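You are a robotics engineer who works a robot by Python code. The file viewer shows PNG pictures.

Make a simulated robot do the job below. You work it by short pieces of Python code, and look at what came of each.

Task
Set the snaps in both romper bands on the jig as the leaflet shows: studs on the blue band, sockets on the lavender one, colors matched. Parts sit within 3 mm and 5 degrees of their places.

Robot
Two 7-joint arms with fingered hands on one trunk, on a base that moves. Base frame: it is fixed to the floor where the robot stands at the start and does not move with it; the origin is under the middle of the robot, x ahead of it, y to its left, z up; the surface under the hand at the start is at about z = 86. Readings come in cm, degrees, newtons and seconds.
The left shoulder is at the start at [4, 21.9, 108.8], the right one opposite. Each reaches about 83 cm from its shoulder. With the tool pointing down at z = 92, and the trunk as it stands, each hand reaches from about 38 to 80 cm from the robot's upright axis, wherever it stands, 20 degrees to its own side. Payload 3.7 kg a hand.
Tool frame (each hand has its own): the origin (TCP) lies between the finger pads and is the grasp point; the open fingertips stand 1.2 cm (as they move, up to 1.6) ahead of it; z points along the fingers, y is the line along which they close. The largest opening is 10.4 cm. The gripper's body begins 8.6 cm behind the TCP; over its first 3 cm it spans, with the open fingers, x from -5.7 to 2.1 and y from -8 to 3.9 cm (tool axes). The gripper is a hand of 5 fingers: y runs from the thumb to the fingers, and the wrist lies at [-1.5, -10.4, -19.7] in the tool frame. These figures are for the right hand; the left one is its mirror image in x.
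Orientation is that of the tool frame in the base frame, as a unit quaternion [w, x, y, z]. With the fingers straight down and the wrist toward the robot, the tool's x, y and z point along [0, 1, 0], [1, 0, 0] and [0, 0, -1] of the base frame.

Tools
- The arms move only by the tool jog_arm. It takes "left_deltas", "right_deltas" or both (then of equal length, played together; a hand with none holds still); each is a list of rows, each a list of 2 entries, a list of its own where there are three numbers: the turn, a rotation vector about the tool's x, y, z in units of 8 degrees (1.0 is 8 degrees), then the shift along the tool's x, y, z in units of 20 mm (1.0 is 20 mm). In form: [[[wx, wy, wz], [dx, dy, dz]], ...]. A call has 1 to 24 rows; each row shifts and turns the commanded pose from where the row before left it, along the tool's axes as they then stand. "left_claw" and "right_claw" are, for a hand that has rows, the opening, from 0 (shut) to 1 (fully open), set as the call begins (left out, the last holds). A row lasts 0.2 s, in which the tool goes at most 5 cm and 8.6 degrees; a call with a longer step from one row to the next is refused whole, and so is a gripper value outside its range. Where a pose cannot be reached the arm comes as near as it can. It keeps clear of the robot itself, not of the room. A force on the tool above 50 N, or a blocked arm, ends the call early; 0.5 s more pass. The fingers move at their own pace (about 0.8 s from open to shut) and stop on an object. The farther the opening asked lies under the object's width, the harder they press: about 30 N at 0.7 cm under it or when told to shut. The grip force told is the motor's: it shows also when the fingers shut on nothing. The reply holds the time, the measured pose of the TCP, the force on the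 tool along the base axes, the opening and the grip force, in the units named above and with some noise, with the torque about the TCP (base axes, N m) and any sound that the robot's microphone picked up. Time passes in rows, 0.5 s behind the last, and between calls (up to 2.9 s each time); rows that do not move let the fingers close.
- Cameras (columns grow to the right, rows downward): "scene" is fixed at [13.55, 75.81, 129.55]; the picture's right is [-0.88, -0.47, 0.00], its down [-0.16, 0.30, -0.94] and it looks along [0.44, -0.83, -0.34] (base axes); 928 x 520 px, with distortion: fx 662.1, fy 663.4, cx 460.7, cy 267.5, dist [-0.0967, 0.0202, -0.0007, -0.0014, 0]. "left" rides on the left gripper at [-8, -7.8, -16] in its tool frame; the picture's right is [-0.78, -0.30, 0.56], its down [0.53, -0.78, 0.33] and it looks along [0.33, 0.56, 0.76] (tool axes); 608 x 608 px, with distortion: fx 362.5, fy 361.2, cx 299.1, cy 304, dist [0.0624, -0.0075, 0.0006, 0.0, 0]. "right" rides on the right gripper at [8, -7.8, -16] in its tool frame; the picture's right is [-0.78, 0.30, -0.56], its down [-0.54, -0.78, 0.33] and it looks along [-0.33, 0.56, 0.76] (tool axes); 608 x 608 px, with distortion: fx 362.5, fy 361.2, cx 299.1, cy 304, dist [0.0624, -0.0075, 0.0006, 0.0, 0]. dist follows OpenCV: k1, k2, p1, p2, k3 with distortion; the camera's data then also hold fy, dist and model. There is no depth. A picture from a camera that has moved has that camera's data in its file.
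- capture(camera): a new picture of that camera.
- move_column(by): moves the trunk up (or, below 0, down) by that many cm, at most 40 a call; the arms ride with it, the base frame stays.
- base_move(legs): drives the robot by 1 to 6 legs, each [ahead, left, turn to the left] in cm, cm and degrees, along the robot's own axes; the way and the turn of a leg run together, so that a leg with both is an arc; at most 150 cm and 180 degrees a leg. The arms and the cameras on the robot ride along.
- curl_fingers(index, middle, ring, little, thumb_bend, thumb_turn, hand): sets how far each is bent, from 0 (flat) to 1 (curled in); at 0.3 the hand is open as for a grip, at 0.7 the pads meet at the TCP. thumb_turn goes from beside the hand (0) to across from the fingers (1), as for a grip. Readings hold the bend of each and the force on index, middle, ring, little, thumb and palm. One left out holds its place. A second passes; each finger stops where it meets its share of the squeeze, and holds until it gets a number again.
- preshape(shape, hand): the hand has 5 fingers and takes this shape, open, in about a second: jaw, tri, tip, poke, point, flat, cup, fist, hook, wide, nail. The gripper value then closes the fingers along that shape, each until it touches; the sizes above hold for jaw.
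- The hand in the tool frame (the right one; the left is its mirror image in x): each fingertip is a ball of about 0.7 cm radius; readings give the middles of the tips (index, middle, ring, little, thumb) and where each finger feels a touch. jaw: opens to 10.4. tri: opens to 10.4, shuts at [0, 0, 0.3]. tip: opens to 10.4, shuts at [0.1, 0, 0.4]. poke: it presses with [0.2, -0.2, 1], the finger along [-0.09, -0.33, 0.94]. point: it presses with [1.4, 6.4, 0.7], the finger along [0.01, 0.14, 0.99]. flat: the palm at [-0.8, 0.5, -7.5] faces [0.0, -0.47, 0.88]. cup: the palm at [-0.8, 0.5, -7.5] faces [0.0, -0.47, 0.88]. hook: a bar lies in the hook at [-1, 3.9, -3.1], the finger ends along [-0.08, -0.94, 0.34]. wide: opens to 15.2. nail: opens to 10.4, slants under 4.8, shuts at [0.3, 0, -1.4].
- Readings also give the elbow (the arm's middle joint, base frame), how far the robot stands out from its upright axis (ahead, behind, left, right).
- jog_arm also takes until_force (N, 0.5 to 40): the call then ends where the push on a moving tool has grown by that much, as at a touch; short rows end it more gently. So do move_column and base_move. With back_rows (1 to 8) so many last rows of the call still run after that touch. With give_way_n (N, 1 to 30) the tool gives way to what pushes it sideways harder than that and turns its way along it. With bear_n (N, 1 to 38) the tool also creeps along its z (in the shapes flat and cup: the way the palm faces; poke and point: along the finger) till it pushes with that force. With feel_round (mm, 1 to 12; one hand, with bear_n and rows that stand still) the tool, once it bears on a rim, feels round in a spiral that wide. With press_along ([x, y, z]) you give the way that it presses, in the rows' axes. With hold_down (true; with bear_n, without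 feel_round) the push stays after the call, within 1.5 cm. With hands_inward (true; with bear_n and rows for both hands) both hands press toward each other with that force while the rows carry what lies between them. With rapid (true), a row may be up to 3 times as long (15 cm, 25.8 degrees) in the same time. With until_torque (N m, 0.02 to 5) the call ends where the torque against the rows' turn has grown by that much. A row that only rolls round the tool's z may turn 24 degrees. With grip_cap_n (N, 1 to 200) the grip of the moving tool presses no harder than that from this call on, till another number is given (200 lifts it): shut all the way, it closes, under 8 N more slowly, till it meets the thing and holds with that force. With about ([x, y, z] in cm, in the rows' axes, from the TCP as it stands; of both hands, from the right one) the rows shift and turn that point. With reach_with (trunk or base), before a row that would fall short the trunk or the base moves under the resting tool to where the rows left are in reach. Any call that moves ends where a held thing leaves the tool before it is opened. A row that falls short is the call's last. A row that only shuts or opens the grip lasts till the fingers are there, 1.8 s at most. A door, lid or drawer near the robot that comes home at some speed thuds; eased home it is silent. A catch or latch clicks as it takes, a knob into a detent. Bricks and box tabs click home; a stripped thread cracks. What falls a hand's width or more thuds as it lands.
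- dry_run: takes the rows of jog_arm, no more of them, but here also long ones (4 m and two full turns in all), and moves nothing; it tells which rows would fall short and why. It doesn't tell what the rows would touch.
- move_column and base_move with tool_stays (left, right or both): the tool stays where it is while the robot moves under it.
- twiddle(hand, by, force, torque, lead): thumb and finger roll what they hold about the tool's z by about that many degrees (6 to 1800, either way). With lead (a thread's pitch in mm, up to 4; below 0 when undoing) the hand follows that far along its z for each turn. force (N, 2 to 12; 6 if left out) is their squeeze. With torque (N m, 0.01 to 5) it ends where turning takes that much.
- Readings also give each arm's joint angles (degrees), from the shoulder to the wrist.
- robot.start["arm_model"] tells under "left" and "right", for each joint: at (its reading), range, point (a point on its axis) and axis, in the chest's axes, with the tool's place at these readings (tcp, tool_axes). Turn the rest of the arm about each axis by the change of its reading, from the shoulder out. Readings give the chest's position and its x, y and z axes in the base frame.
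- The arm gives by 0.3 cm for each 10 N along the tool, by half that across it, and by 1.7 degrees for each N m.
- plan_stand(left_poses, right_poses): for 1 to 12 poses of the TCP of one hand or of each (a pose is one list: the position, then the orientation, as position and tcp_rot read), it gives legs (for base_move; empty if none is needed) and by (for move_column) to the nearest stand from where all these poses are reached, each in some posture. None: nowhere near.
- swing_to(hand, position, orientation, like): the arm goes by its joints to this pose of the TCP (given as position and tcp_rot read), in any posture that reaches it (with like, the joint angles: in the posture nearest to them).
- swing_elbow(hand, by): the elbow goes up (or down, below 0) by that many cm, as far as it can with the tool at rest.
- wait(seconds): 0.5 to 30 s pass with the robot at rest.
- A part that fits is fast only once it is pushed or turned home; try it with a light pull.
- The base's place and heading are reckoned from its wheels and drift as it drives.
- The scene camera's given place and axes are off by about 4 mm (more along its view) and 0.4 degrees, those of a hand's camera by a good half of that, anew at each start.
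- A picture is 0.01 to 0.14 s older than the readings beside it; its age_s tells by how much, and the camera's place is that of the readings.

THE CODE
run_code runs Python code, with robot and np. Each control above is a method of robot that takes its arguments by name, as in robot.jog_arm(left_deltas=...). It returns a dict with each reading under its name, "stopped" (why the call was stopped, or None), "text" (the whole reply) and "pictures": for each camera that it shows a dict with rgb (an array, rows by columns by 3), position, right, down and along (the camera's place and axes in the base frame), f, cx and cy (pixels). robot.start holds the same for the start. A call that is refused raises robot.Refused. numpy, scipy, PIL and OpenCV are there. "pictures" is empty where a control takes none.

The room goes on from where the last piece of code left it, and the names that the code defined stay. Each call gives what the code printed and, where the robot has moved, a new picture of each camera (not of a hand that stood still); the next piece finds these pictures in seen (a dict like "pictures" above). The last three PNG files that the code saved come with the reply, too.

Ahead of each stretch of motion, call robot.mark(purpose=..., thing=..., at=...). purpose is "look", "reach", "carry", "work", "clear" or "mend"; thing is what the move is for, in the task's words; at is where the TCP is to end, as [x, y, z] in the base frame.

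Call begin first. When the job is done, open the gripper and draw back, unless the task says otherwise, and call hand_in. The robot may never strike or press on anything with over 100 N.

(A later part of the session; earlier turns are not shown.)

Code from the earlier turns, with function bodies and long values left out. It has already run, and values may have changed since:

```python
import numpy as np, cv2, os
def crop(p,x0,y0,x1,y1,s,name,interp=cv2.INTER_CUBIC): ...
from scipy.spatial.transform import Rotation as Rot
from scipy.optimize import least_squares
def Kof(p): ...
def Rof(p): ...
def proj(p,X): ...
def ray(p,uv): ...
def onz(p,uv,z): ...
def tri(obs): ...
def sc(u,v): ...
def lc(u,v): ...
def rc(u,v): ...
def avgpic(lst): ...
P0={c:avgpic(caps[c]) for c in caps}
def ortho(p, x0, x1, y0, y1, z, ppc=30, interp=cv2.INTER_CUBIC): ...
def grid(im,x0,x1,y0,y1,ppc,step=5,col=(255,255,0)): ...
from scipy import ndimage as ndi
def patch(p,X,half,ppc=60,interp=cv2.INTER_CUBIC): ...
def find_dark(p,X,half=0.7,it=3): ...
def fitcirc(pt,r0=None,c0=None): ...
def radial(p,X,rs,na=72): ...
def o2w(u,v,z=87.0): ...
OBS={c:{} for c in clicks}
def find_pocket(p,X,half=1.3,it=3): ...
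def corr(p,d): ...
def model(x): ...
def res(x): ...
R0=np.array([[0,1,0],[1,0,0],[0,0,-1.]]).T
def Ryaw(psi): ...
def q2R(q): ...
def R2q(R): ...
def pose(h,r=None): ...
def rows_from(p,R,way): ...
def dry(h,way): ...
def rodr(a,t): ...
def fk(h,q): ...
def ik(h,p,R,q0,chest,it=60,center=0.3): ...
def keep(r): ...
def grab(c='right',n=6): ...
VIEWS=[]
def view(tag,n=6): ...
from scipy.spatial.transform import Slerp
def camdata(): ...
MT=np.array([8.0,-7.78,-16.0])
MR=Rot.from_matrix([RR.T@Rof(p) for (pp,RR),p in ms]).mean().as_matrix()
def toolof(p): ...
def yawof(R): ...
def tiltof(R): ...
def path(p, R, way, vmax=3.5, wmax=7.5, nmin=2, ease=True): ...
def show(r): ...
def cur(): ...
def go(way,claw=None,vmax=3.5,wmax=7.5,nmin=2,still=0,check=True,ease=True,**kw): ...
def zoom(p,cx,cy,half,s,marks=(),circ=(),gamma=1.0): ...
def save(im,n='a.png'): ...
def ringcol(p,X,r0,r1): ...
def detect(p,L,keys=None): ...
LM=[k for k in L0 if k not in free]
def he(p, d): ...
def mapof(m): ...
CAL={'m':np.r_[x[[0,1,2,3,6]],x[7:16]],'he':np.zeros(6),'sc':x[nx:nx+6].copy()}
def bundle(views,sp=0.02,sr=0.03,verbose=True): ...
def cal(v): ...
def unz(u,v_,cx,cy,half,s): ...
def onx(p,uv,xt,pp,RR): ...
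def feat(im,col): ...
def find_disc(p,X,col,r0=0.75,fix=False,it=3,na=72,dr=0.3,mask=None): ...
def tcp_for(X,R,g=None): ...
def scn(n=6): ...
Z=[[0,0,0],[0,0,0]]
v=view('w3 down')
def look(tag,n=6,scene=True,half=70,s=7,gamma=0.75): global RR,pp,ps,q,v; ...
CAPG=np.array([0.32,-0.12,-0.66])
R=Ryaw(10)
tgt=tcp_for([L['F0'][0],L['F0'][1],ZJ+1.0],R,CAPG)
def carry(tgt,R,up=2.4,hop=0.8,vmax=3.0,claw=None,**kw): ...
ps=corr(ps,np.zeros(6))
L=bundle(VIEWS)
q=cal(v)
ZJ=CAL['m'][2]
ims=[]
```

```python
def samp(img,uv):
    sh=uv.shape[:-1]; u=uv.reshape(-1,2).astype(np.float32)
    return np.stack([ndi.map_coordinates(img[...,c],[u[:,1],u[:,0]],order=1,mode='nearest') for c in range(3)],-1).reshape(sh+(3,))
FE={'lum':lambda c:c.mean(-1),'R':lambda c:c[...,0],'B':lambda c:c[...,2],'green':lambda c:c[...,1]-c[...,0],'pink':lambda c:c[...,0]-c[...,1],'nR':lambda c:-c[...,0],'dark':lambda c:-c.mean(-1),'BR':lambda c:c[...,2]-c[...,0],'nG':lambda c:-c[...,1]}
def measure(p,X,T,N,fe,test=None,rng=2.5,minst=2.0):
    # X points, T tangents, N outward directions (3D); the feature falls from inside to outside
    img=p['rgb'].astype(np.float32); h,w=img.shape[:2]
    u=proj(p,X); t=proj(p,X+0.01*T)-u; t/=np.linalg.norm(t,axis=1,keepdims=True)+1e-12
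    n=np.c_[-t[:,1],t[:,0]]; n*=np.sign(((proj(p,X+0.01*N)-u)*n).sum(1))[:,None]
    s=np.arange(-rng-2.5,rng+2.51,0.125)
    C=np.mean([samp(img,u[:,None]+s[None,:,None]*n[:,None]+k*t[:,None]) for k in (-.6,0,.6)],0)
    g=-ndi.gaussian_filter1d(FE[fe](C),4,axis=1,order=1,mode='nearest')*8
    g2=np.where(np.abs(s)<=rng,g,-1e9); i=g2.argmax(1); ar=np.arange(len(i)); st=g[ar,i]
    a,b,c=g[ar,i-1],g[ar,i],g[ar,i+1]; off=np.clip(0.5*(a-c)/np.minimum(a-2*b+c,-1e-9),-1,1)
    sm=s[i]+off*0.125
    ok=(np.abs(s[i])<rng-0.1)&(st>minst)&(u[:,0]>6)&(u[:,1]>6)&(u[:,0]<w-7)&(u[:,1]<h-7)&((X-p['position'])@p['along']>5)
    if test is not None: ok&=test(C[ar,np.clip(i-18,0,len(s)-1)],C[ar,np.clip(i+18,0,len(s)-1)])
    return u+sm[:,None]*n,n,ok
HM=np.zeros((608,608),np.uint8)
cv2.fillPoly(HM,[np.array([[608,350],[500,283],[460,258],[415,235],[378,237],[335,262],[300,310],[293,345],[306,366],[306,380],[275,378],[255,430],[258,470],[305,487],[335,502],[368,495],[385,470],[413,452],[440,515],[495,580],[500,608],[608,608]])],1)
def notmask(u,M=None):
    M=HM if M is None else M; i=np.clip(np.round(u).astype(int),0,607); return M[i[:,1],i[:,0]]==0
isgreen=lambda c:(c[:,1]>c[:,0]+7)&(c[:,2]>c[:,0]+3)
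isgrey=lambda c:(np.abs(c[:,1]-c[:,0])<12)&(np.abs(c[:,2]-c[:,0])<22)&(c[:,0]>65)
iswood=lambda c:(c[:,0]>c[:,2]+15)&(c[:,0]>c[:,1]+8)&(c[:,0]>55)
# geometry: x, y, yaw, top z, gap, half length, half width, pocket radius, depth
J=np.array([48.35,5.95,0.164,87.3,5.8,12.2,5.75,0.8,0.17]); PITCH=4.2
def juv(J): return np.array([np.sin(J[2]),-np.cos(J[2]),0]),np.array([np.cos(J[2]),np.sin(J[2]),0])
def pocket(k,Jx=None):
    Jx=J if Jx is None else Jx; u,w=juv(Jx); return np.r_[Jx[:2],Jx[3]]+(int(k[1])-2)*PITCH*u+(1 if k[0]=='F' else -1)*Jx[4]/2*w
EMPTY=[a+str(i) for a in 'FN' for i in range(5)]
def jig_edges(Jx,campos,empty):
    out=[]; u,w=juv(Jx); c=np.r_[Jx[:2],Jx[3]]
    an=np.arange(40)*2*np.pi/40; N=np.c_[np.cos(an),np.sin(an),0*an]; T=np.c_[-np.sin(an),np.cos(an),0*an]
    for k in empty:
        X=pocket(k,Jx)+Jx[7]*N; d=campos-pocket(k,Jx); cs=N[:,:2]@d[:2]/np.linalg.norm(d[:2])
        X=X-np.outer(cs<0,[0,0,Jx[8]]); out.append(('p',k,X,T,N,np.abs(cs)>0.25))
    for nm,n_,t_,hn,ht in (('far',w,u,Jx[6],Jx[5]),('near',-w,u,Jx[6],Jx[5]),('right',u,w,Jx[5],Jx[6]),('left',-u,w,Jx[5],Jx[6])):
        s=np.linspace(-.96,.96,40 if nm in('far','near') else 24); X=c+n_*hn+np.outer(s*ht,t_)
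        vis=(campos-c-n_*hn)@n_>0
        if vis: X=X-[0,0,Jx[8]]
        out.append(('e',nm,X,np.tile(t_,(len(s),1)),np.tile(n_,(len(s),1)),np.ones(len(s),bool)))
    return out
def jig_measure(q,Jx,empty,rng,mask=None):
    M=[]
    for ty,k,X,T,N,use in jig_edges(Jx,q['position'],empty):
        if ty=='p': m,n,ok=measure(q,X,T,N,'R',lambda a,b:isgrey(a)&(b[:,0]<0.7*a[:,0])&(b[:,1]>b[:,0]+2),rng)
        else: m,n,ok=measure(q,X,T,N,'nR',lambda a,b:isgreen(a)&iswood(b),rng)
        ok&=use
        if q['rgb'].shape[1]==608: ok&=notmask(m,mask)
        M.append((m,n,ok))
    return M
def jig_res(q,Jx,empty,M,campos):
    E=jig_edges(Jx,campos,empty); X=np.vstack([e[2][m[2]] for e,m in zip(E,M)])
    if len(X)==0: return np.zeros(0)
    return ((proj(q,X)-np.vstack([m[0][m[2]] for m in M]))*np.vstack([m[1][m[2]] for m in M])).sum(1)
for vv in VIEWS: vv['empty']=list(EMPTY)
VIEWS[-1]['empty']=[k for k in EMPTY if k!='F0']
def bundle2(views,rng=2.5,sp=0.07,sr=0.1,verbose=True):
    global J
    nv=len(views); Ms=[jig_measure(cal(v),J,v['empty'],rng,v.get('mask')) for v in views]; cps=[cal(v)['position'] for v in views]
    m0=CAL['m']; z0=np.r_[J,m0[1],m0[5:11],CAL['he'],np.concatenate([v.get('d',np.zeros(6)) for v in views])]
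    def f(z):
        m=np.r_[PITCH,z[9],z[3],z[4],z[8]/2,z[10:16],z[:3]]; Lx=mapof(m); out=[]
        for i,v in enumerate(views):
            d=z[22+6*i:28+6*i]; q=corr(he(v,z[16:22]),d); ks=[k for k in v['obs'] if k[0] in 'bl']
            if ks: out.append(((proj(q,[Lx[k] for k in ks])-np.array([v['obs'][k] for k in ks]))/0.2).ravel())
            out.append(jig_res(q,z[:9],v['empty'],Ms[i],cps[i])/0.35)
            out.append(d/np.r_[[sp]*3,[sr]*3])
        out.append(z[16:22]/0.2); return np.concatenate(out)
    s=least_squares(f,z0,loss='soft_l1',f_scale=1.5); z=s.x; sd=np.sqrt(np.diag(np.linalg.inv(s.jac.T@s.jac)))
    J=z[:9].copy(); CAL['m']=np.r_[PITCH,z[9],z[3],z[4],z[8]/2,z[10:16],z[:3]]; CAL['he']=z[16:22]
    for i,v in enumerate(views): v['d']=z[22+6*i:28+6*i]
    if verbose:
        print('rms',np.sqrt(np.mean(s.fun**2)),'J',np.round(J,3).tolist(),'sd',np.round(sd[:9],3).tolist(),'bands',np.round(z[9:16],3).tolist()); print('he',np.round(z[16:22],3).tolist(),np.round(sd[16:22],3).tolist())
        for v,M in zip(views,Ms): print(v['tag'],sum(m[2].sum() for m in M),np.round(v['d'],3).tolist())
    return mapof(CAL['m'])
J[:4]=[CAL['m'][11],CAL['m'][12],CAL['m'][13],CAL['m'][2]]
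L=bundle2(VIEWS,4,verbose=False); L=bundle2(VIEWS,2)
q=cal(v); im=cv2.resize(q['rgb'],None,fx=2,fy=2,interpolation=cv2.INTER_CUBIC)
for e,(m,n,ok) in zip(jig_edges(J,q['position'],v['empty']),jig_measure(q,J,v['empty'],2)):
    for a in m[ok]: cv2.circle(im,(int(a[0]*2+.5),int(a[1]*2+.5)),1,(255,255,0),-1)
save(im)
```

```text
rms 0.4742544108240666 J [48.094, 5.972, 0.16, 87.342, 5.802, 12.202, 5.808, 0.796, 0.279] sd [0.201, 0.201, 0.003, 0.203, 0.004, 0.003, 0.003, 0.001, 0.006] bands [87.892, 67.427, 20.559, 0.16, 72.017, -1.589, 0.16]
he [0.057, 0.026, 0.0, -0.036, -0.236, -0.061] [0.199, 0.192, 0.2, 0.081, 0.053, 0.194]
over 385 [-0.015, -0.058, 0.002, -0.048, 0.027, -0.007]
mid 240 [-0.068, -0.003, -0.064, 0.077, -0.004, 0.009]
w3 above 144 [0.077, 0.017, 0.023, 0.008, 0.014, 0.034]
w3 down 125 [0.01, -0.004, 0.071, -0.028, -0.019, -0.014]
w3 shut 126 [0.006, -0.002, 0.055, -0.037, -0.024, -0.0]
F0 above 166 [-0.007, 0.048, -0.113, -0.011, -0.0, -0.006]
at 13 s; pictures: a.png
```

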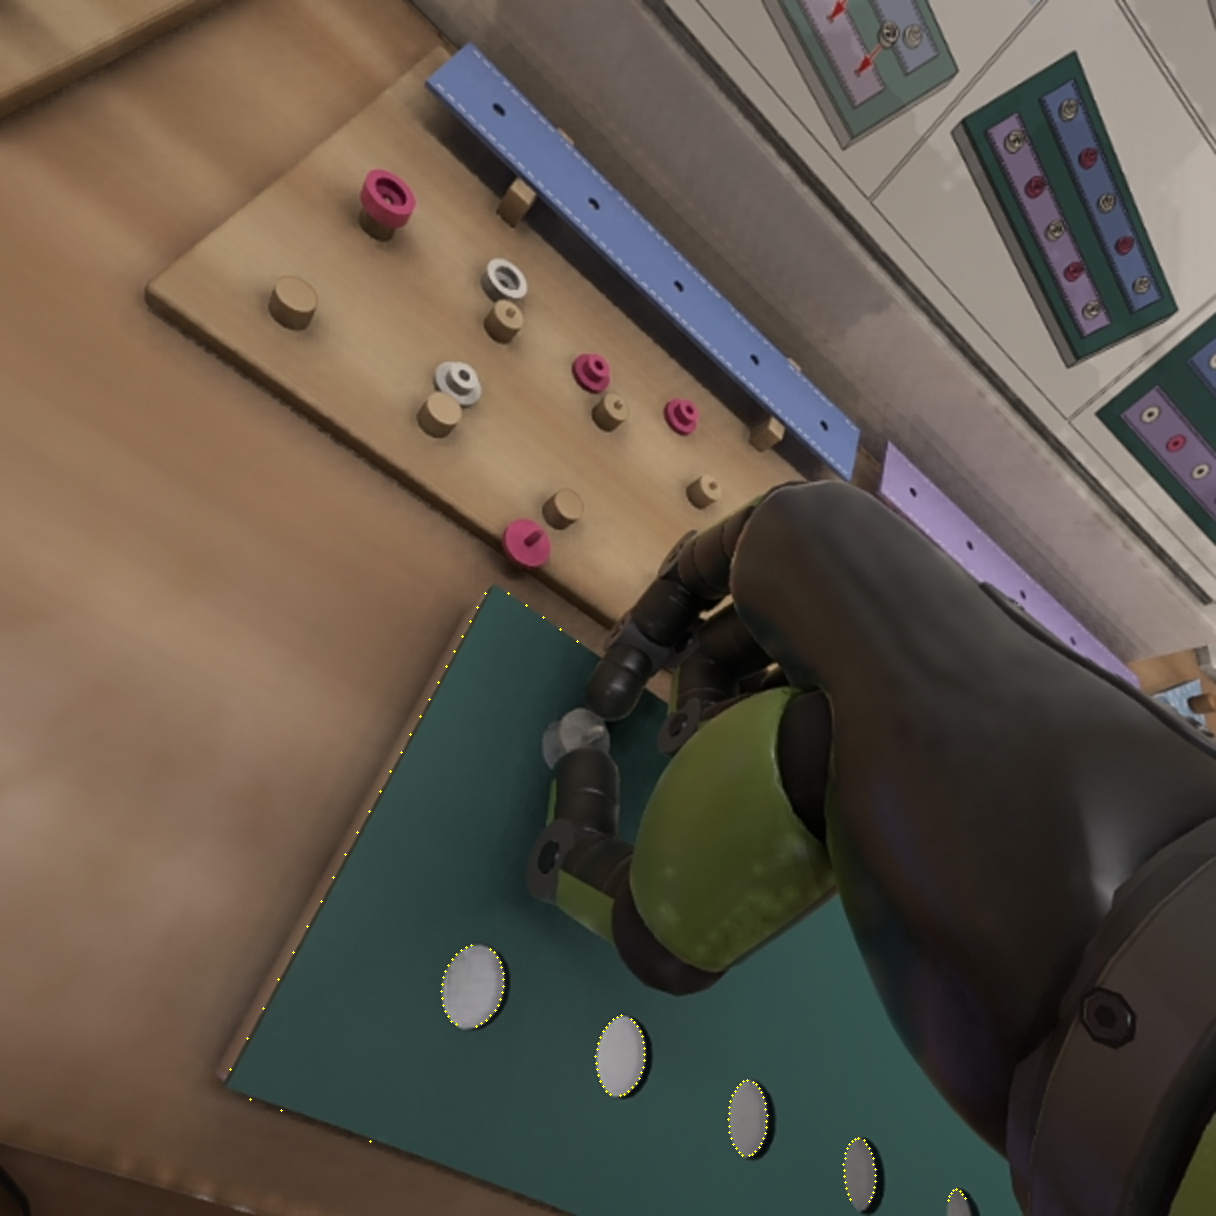

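```python
def locate(v,empty=None,holes=None,sp=0.08,sr=0.12,verbose=True):
    empty=list(EMPTY) if empty is None else empty; v['empty']=empty; base=he(v,CAL['he']); d=np.zeros(6)
    for rng in (4.5,2):
        q=corr(base,d); M=jig_measure(q,J,empty,rng,v.get('mask')); v['obs']=detect(q,L,HOLES if holes is None else holes); ks=list(v['obs']); cp=q['position']
        def f(d):
            q=corr(base,d); o=[jig_res(q,J,empty,M,cp)/0.3,d/np.r_[[sp]*3,[sr]*3]]
            if ks: o.append(((proj(q,[L[k] for k in ks])-np.array([v['obs'][k] for k in ks]))/0.2).ravel())
            return np.concatenate(o)
        s=least_squares(f,d,loss='soft_l1',f_scale=1.5); d=s.x
    v['d']=d
    if verbose: print('locate n',sum(m[2].sum() for m in M),len(ks),'rms %.2f'%np.sqrt(np.mean(s.fun**2)),np.round(d,3).tolist())
    return corr(base,d)
HOLES=[k for k in LM if k[0] in 'bl']
def truetool(q):
    R=Rof(q)@(Rot.from_rotvec(np.radians(CAL['he'][3:])).as_matrix()@MR).T
    return q['position']-R@(MT+CAL['he'][:3]),R
d=CAL['sc'].copy()
for rng in (4,2,1.5):
    q_=corr(P0['scene'],d); M=jig_measure(q_,J,EMPTY,rng); ks=[k for k in OBS['scene'] if k in HOLES]
    f=lambda d: np.r_[jig_res(corr(P0['scene'],d),J,EMPTY,M,q_['position'])/0.3,((proj(corr(P0['scene'],d),[L[k] for k in ks])-np.array([OBS['scene'][k] for k in ks]))/0.2).ravel(),d/0.4]
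    s=least_squares(f,d,loss='soft_l1'); d=s.x
print('scene',d,np.sqrt(np.mean(s.fun**2)),sum(m[2].sum() for m in M)); CAL['sc']=d
for k_ in ('position','right','down','along'): ps[k_]=corr(P0['scene'],CAL['sc'])[k_]
TC=0.26
def cap_curves(c,tx,ty,R,campos,angs,r=0.75,th=None):
    th=TC if th is None else th
    # c: centre at mid thickness (base frame); tx,ty: tilt in the tool's axes
    Rc=R@Rot.from_rotvec([tx,ty,0]).as_matrix(); up=-Rc[:,2]; a=np.radians(angs)
    N=np.outer(np.cos(a),Rc[:,0])+np.outer(np.sin(a),Rc[:,1]); T=np.cross(up,N)
    near=(N@(campos-c))>0
    return c+r*N+np.outer(np.where(near,-th/2,th/2),up),T,N,up
def draw(im,p,X,cx,cy,half,s,col=(255,255,0),px=False):
    u=X if px else proj(p,X); u=(u-[round(cx-half),round(cy-half)]+.5)*s-.5
    for a in u: cv2.circle(im,(int(round(a[0]*16)),int(round(a[1]*16))),24,col,-1,cv2.LINE_AA,4)
    return im
pt,Rt=truetool(q); print('true tool',pt)
angs=np.r_[np.arange(-20,100,5),np.arange(135,215,5)]
z=np.array([0.35,-0.1,-0.72,0,0.0])
for rng in (2.5,1.5,1.0):
    X,T,N,up=cap_curves(pt+Rt@z[:3],z[3],z[4],Rt,q['position'],angs); m,n,ok=measure(q,X,T,N,'R',None,rng)
    f=lambda z: np.r_[((proj(q,cap_curves(pt+Rt@z[:3],z[3],z[4],Rt,q['position'],angs)[0])-m)*n).sum(1)[ok]/0.3,(z[2]+0.72)/0.03,z[3]/0.05,z[4]/0.3]
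    s=least_squares(f,z,loss='soft_l1'); z=s.x
print(np.round(z,3).tolist(),np.degrees(z[3:]),np.sqrt(np.mean(s.fun**2)))
c=pt+Rt@z[:3]; X,T,N,up=cap_curves(c,z[3],z[4],Rt,q['position'],np.arange(0,360,10))
a=zoom(q,288,370,25,15,gamma=0.7); draw(a,q,X,288,370,25,15); draw(a,q,m[ok],288,370,25,15,(255,0,0),True); draw(a,q,c+np.outer([TC/2,TC/2+.72],up),288,370,25,15,(0,255,255))
an=np.radians(np.arange(0,360,10)); ring=np.c_[np.cos(an),np.sin(an),0*an]; draw(a,q,pocket('F0')+0.8*ring,288,370,25,15,(0,255,0))
u=proj(ps,c)[0]; b=zoom(ps,u[0],u[1],15,25,gamma=0.7); draw(b,ps,cap_curves(c,z[3],z[4],Rt,ps['position'],np.arange(0,360,15))[0],u[0],u[1],15,25); draw(b,ps,c+np.outer([TC/2,TC/2+.72],up),u[0],u[1],15,25,(0,255,255)); draw(b,ps,pocket('F0')+0.8*ring,u[0],u[1],15,25,(0,255,0))
save(np.hstack([a,b])); print('cap',c,'pocket',pocket('F0'))
```

```text
scene [ 0.58  0.23 -0.47  0.26  0.05 -0.07] 0.538008369673281 359
true tool [49.89 14.48 87.48]
[0.362, -0.155, -0.715, 0.186, 0.11] [10.64  6.3 ] 0.8773566638535488
cap [49.68 14.81 88.19] pocket [49.62 14.73 87.34]
at 13 s; pictures: a.png
```

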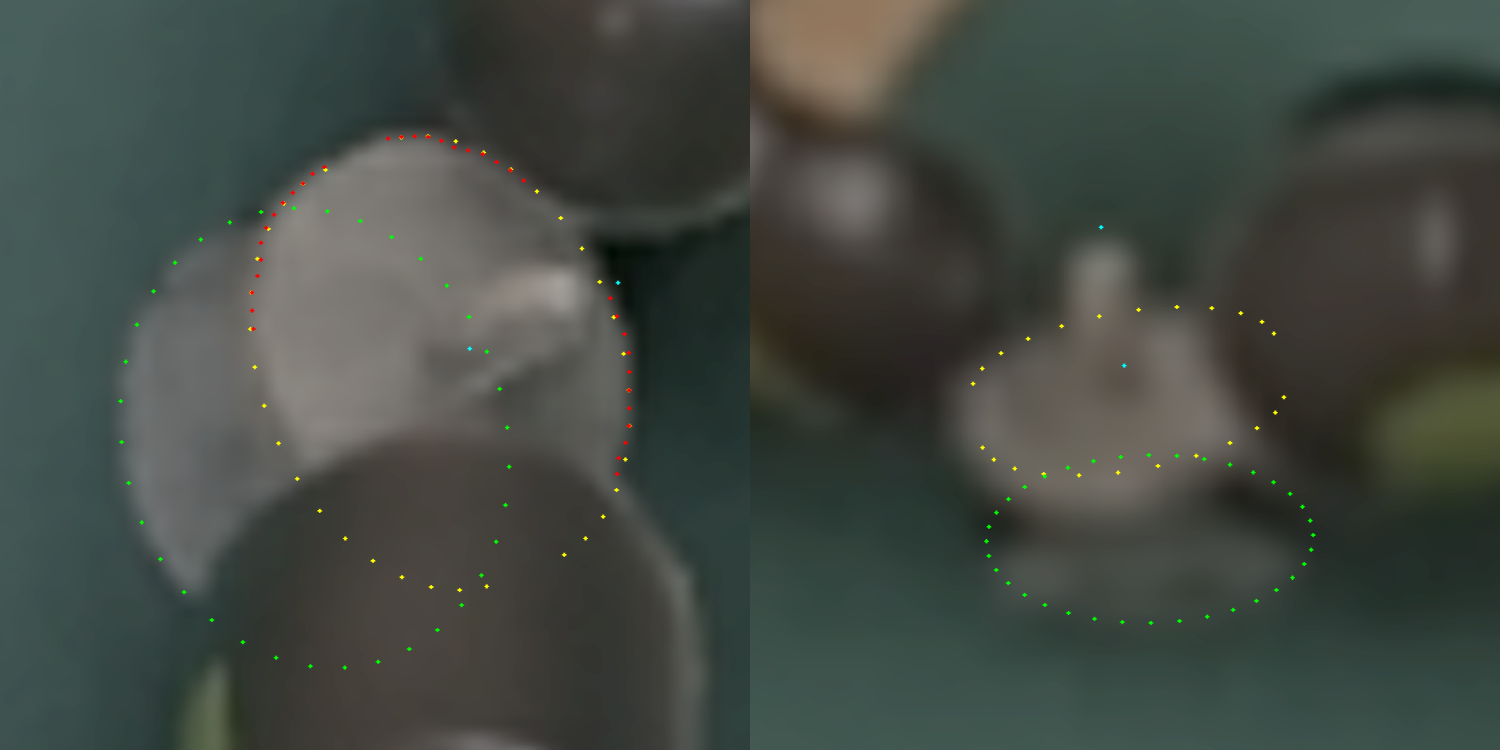

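```python
ims=[]
for vv,X in ((VIEWS[2],[54.2,18.8,86.7]),(VIEWS[3],[54.2,18.8,86.7]),(VIEWS[5],[54.2,18.8,86.7]),(VIEWS[3],[58.1,12.55,86.7])):
    qq=cal(vv); u=proj(qq,X)[0]; ims.append(zoom(qq,u[0],u[1],25,8,gamma=0.8))
top=np.hstack(ims); ims=[]
p0s=corr(P0['scene'],CAL['sc'])
for qq,X in ((p0s,[54.2,18.8,86.9]),(p0s,[58.1,12.55,86.9]),(p0s,[57.3,4.9,87.1]),(cal(VIEWS[1]),[60.6,-12.2,87.4])):
    u=proj(qq,X)[0]; ims.append(zoom(qq,u[0],u[1],10,20,gamma=0.8))
save(np.vstack([top,np.hstack(ims)]))
# fit one free pink cap: centre, thickness, radius
cams_=[cal(VIEWS[i]) for i in (1,2,3,5)]+[p0s]
z=np.array([54.2,18.8,86.7,0.2,0.75]); A=np.arange(0,360,8)
for rng in (3,1.5,1):
    Ms=[measure(qq,*cap_curves(z[:3],0,0,R0,qq['position'],A,z[4],z[3])[:3],'pink',None,rng) for qq in cams_]
    f=lambda z: np.concatenate([((proj(qq,cap_curves(z[:3],0,0,R0,qq['position'],A,z[4],z[3])[0])-m)*n).sum(1)[ok]/0.3 for qq,(m,n,ok) in zip(cams_,Ms)])
    s=least_squares(f,z,loss='soft_l1'); z=s.x
print(np.round(z,3).tolist(),np.sqrt(np.mean(s.fun**2)))
cams_=[cal(VIEWS[i]) for i in (0,1,2,3)]+[p0s]
z=np.array([58.1,12.55,86.7,0.2,0.75])
for rng in (3,1.5,1):
    Ms=[measure(qq,*cap_curves(z[:3],0,0,R0,qq['position'],A,z[4],z[3])[:3],'B',lambda a,b:iswood(b),rng) for qq in cams_]
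    f=lambda z: np.concatenate([((proj(qq,cap_curves(z[:3],0,0,R0,qq['position'],A,z[4],z[3])[0])-m)*n).sum(1)[ok]/0.3 for qq,(m,n,ok) in zip(cams_,Ms)])
    s=least_squares(f,z,loss='soft_l1'); z=s.x
print(np.round(z,3).tolist(),np.sqrt(np.mean(s.fun**2)))
print([truetool(cal(vv))[0] for vv in VIEWS])
```

```text
[54.176, 18.843, 86.727, 0.053, 0.748] 0.5865199489795077
[58.084, 12.586, 86.756, 0.015, 0.743] 0.5791992762598538
[array([ 57.6 ,  11.24, 117.35]), array([ 57.87,  12.02, 103.14]), array([58.29, 12.39, 87.75]), array([58.32, 12.39, 86.03]), array([58.26, 12.41, 86.05]), array([49.89, 14.48, 87.48])]
at 13 s; pictures: a.png
```

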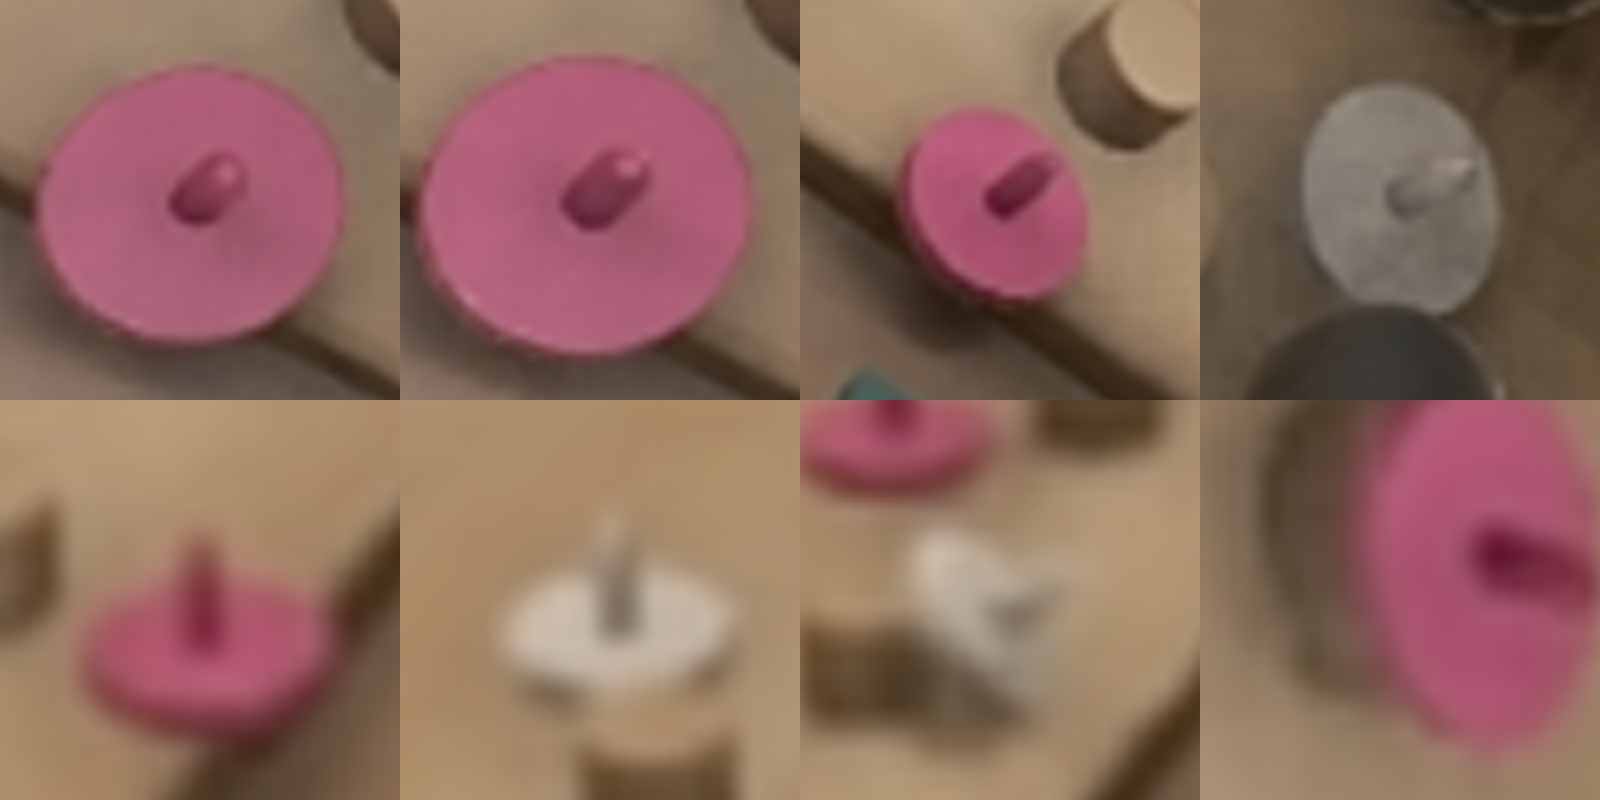

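```python
TC=0.04; ZC=86.75; ZB=86.5
def fit_held_cap(q,col,ps=None,z0=(0.35,-0.1,-0.74,0,0.0),angs=None,zs=0.04,sangs=None,plot=True,pk=None,name='a.png'):
    pt,Rt=truetool(q); z=np.array(z0,float); zp=z[2]
    angs=np.r_[np.arange(-20,100,5),np.arange(135,215,5)] if angs is None else angs
    fe='R' if col=='w' else 'pink'
    if ps is not None and sangs is None:
        d=Rt.T@(ps['position']-pt); a0=np.degrees(np.arctan2(d[1],d[0])); sangs=np.array([a for a in a0+np.arange(-100,101,8) if min(abs((a-90+180)%360-180),abs((a+90+180)%360-180))>35])
    cv=lambda z,p,A,th=TC: cap_curves(pt+Rt@z[:3],z[3],z[4],Rt,p['position'],A,0.747,th)
    for rng in (3,1.5,1.0):
        m,n,ok=measure(q,*cv(z,q,angs)[:3],fe,None,rng)
        if ps is not None: m2,n2,ok2=measure(ps,*cv(z,ps,sangs,0.1)[:3],fe,None,min(rng,2))
        def f(z):
            o=[((proj(q,cv(z,q,angs)[0])-m)*n).sum(1)[ok]/0.3,[(z[2]-zp)/zs,z[3]/0.06,z[4]/0.3]]
            if ps is not None: o.append(((proj(ps,cv(z,ps,sangs,0.1)[0])-m2)*n2).sum(1)[ok2]/1.0)
            return np.concatenate(o)
        s=least_squares(f,z,loss='soft_l1'); z=s.x
    c=pt+Rt@z[:3]; print('cap in tool',np.round(z[:3],3).tolist(),'tilt',np.degrees(z[3:]),'rms %.2f'%np.sqrt(np.mean(s.fun**2)),ok.sum(),'base',np.round(c,3).tolist())
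    if plot:
        X,T,N,up=cv(z,q,np.arange(0,360,10)); u=proj(q,c)[0]
        a=zoom(q,u[0],u[1],25,12,gamma=0.7); draw(a,q,X,u[0],u[1],25,12); draw(a,q,m[ok],u[0],u[1],25,12,(255,0,0),True); draw(a,q,c+np.outer([0,.68],up),u[0],u[1],25,12,(0,255,255))
        if pk: draw(a,q,pocket(pk)+0.8*ring,u[0],u[1],25,12,(0,255,0))
        if ps is not None:
            u=proj(ps,c)[0]; b=zoom(ps,u[0],u[1],15,20,gamma=0.7); draw(b,ps,cv(z,ps,np.arange(0,360,15))[0],u[0],u[1],15,20); draw(b,ps,c+np.outer([0,.68],up),u[0],u[1],15,20,(0,255,255))
            if pk: draw(b,ps,pocket(pk)+0.8*ring,u[0],u[1],15,20,(0,255,0))
            a=np.hstack([a,b])
        save(a,name)
    return c,z
c,z=fit_held_cap(q,'w',None,plot=False)
c,z=fit_held_cap(q,'w',ps,pk='F0'); print(pocket('F0'))
```

```text
cap in tool [0.384, -0.144, -0.74] tilt [ 4.43 -2.07] rms 0.45 35 base [49.688, 14.832, 88.219]
cap in tool [0.33, -0.081, -0.628] tilt [ 4.86 -3.12] rms 0.64 36 base [49.759, 14.789, 88.107]
[49.62 14.73 87.34]
at 13 s; pictures: a.png
```

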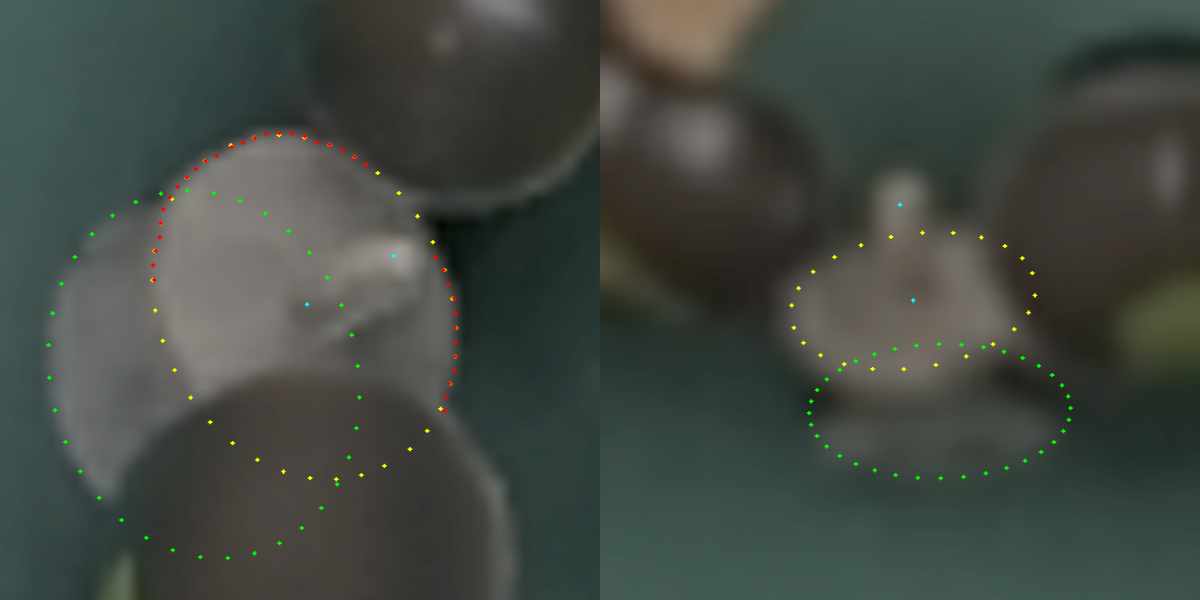

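```python
def nudge(d,n=2,dyaw=0.0,still=0,R=None,**kw):
    # shift by d (base axes) from the commanded pose
    R=cur()[1] if R is None else R
    dl=R.T@np.array(d,float)/2.0; w=np.ones(n)/n
    if n==2: w=np.array([.6,.4])
    rows=[[[0,0,float(-dyaw*a/8)],[float(b) for b in dl*a]] for a in w]+[Z]*still
    r=keep(robot.jog_arm(right_deltas=rows,**kw)); show(r); return r
def look(tag,n=6,scene=False,empty=None,holes=None,mask=None,**kw):
    global v,q,pt,Rt,ps
    v=view(tag,n)
    if mask is not None: v['mask']=mask
    q=locate(v,empty,holes,**kw); pt,Rt=truetool(q); print('tool',np.round(pt,3).tolist(),'yaw',round(yawof(Rt),2),'tilt',tiltof(Rt))
    if scene: ps=scn(n)
def pic(name='a.png',half=55,s=7,scene=True,gamma=0.75,at=None):
    X=pt+Rt@[0.3,0,-0.6] if at is None else at
    u=proj(q,X)[0]; a=zoom(q,u[0],u[1],half,s,gamma=gamma)
    if scene:
        p_=scn(4); u=proj(p_,X)[0]; b=zoom(p_,u[0],u[1],35,2*half*s/70,gamma=gamma); a=np.hstack([a[:b.shape[0]],b[:a.shape[0]]])
    save(a,name)
r=nudge([-0.08,-0.09,-0.55],until_force=2)
look('F0 low',scene=True,empty=[k for k in EMPTY if k!='F0'])
c,z=fit_held_cap(q,'w',None,pk='F0',z0=(0.38,-0.14,-0.72,0.07,0)); print(pocket('F0')); pic('b.png')
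```

```text
t 13.6 pos [49.71, 14.29, 87.21] F [-0.2, -1.0, 0.5] M [0.01, -0.03, 0.0] open 0.89 grip 5.0 ff [6.1, 0.1, 0.1, 0.0, 6.9, 0.0] tips [0.28, 1.06, -1.42] [0.33, -1.39, -1.5] q [74.9, 37.0, -76.5, 118.0, -134.4, 90.3, -105.7] stopped None
    right_touch : [[0.16, 0.75, -0.8], None, None, None, [0.25, -0.92, -0.83]]
    right joints allow a turn about the tool's z of : [300.0, -50.0]
locate n 165 9 rms 0.70 [-0.018, -0.037, -0.028, 0.007, 0.009, 0.015]
tool [49.861, 14.383, 86.967] yaw 10.12 tilt [-0.31 -0.29]
cap in tool [0.359, -0.124, -0.722] tilt [ 5.74 -0.  ] rms 0.53 36 base [49.68, 14.718, 87.688]
[49.62 14.73 87.34]
at 14 s; pictures: scene, right, a.png, b.png
```

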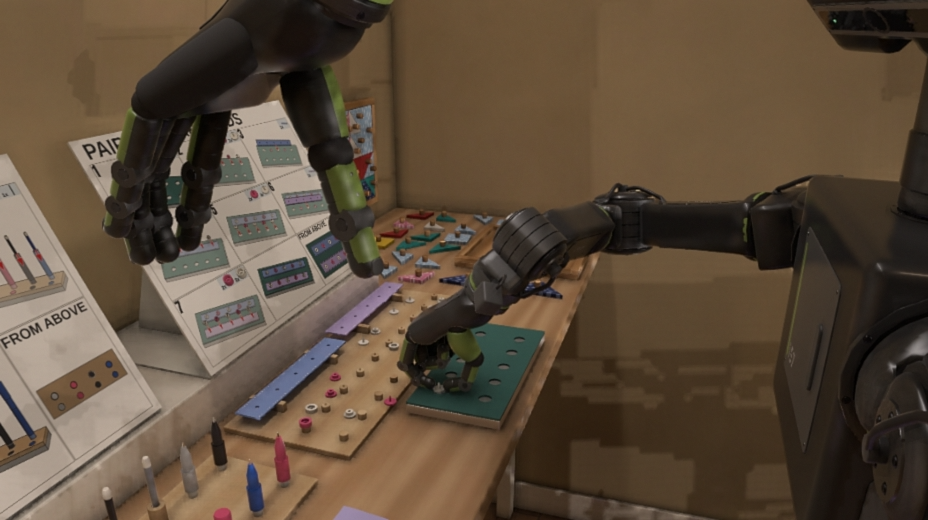

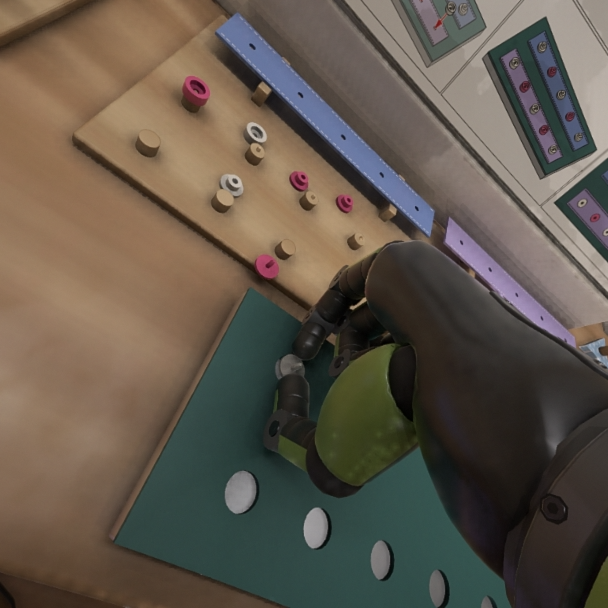

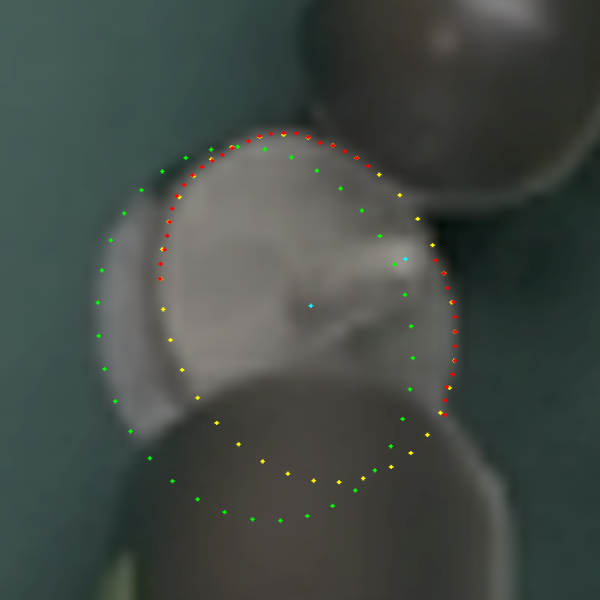

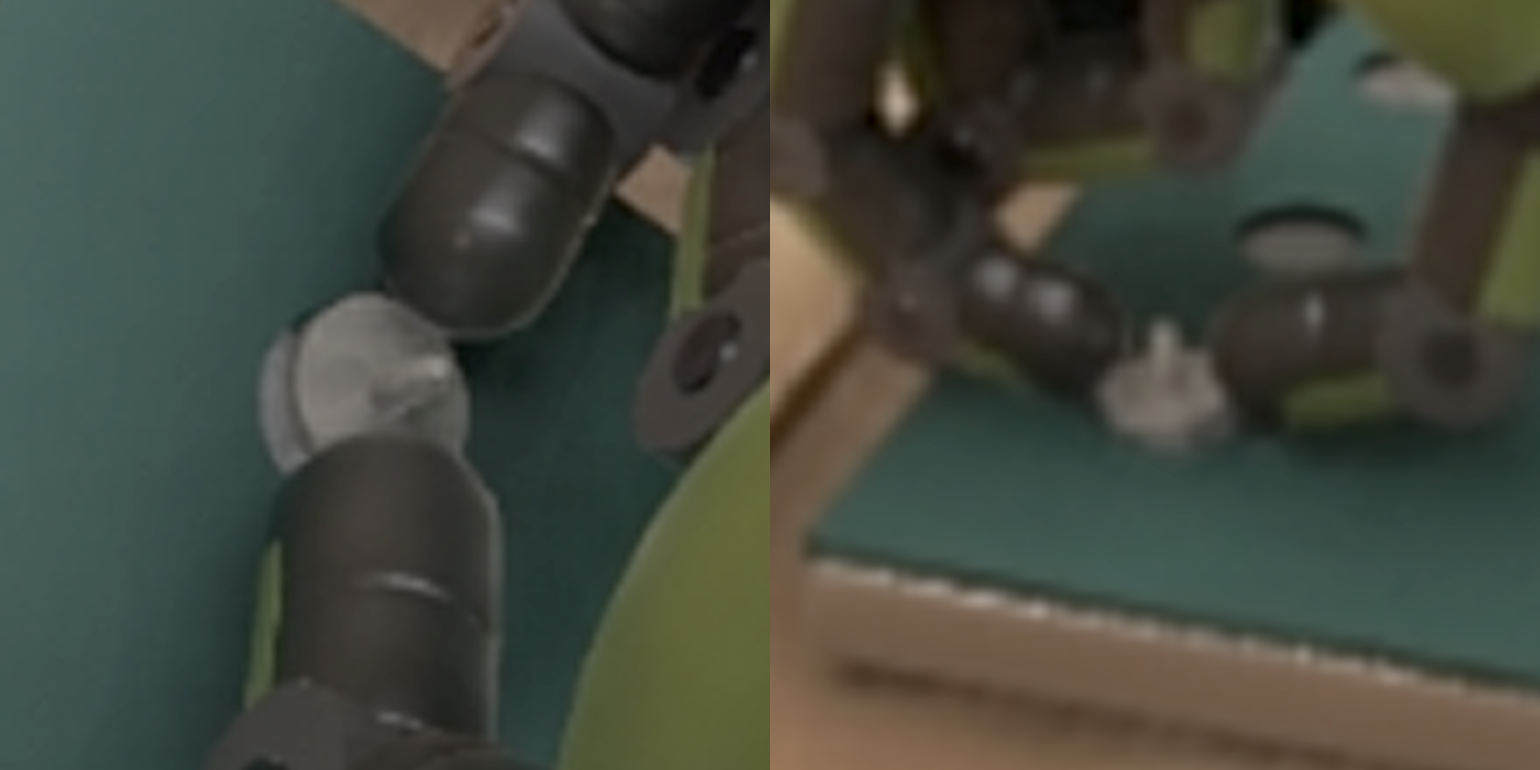

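```python
r=nudge([-0.06,0.01,-0.12],n=1,until_force=2)
robot.mark(purpose='clear',thing='white snap cap',at=[49.8,14.4,88.5])
r=keep(robot.jog_arm(right_deltas=[Z,Z,[[0,0,0],[0,0,-0.3]],[[0,0,0],[0,0,-0.5]]],right_claw=1.7/10.4)); show(r)
look('F0 done',scene=True,empty=[k for k in EMPTY if k!='F0']); pic(at=pocket('F0'),half=35,s=11)
```

```text
t 14.0 pos [49.71, 14.3, 87.2] F [-0.2, 0.1, 2.4] M [0.02, -0.03, -0.05] open 0.89 grip 4.9 ff [7.3, 0.1, 0.0, 0.0, 7.5, 0.0] tips [0.28, 1.06, -1.42] [0.33, -1.39, -1.5] q [74.9, 37.0, -76.5, 118.0, -134.5, 90.3, -105.7] stopped None
    right_touch : [[0.28, 0.77, -0.8], None, None, None, [0.16, -0.88, -0.91]]
    right joints allow a turn about the tool's z of : [300.0, -50.0]
t 15.7 pos [49.77, 14.49, 88.48] F [0.2, 0.2, 0.4] M [0.0, -0.03, 0.0] open 1.7 grip 0.1 ff [0.1, 0.0, 0.0, 0.0, 0.0, 0.1] tips [0.37, 1.62, -1.31] [0.36, -1.57, -1.52] q [76.6, 36.6, -75.4, 118.0, -132.3, 91.7, -106.1] stopped None
    right joints allow a turn about the tool's z of : [300.0, -50.0]
locate n 186 6 rms 0.58 [0.131, -0.103, -0.013, 0.001, 0.014, -0.113]
tool [49.868, 14.523, 88.472] yaw 10.12 tilt [-0.38 -0.31]
at 16 s; pictures: scene, right, a.png
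```

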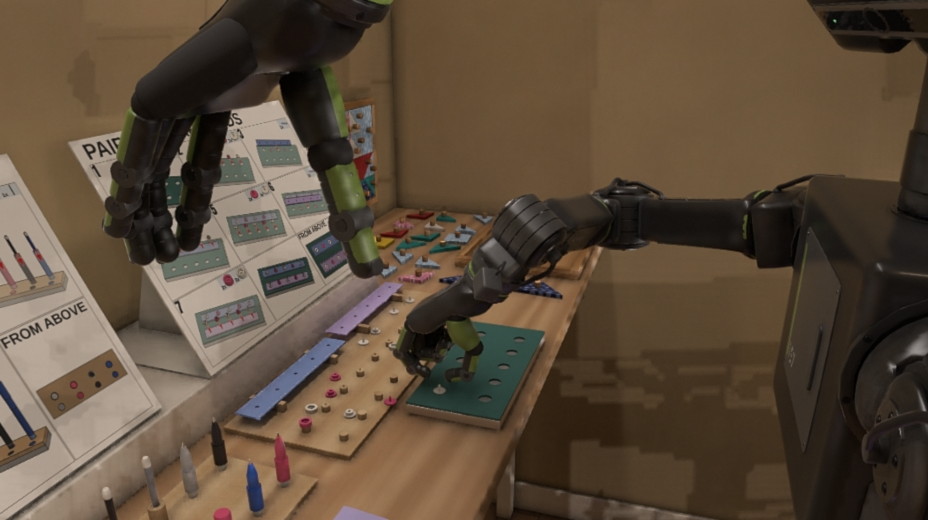

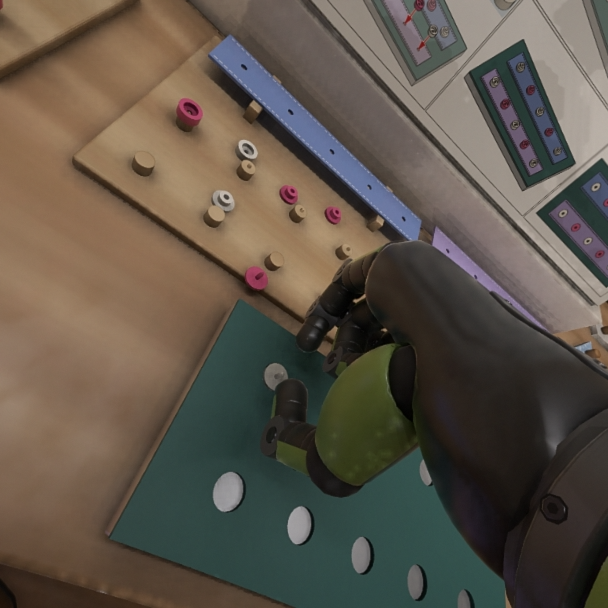

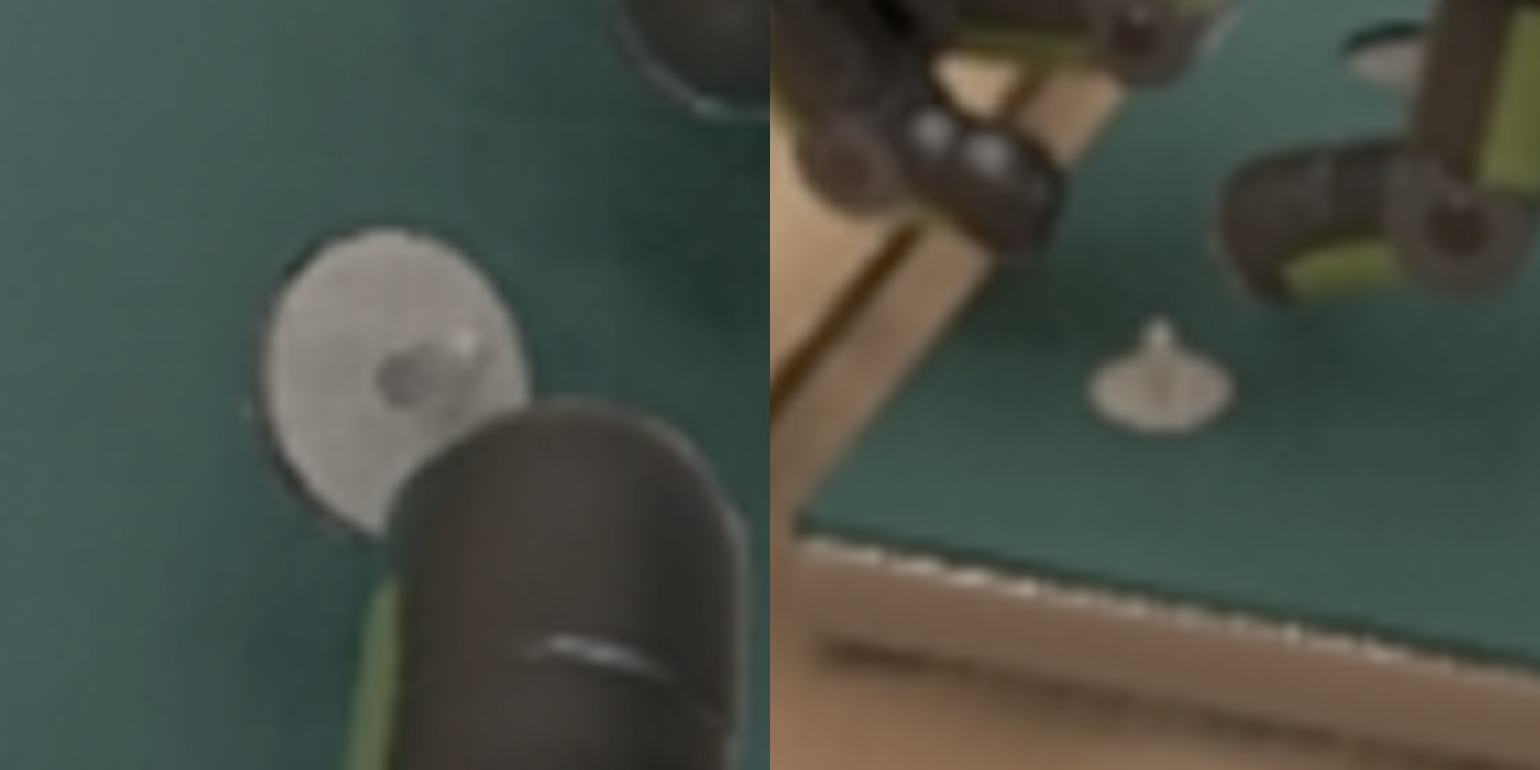

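```python
def fit_seated(k,col,cams,plot=None,z0=None):
    P_=pocket(k); z=np.r_[P_,0,0.] if z0 is None else np.array(z0,float); A=np.arange(0,360,8); fe='R' if col=='w' else 'pink'
    cv=lambda z,p: cap_curves(z[:3],z[3],z[4],R0,p['position'],A,0.747,0.0)
    test=(lambda a,b:(b[:,1]>b[:,0]+2)&(a[:,0]>60))
    for rng in (2.5,1.2):
        Ms=[measure(p,*cv(z,p)[:3],fe,test,rng) for p in cams]
        f=lambda z: np.concatenate([((proj(p,cv(z,p)[0])-m)*n).sum(1)[ok]/0.3 for p,(m,n,ok) in zip(cams,Ms)]+[z[3:]/0.3,(z[:3]-P_)/0.5])
        s=least_squares(f,z,loss='soft_l1'); z=s.x
    print(k,'off',np.round(z[:3]-P_,3).tolist(),'tilt',np.degrees(z[3:]),'n',[m[2].sum() for m in Ms],'rms %.2f'%np.sqrt(np.mean(s.fun**2)))
    return z
EMPTY.remove('F0'); fit_seated('F0','w',[q,ps])
p0r=corr(P0['right'],np.zeros(6)); p0r['tag']='start'
p0r=locate(p0r,[a+str(i) for a in 'FN' for i in range(5)],sp=0.4,sr=0.4)
im=ortho(cal(VIEWS[0]),50,78,-18,34,86.75,28); im2=ortho(p0r,50,78,-18,34,86.75,28)
cut=int((34-1.0)*28); im[:,cut:]=im2[:,cut:]
save(grid(im,50,78,-18,34,28,2))
```

```text
F0 off [0.082, -0.042, -0.037] tilt [-0.76 -1.83] n [np.int64(33), np.int64(43)] rms 0.48
locate n 61 5 rms 1.26 [-1.395, -0.031, -0.902, 0.067, -1.742, -0.364]
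at 16 s; pictures: a.png
```

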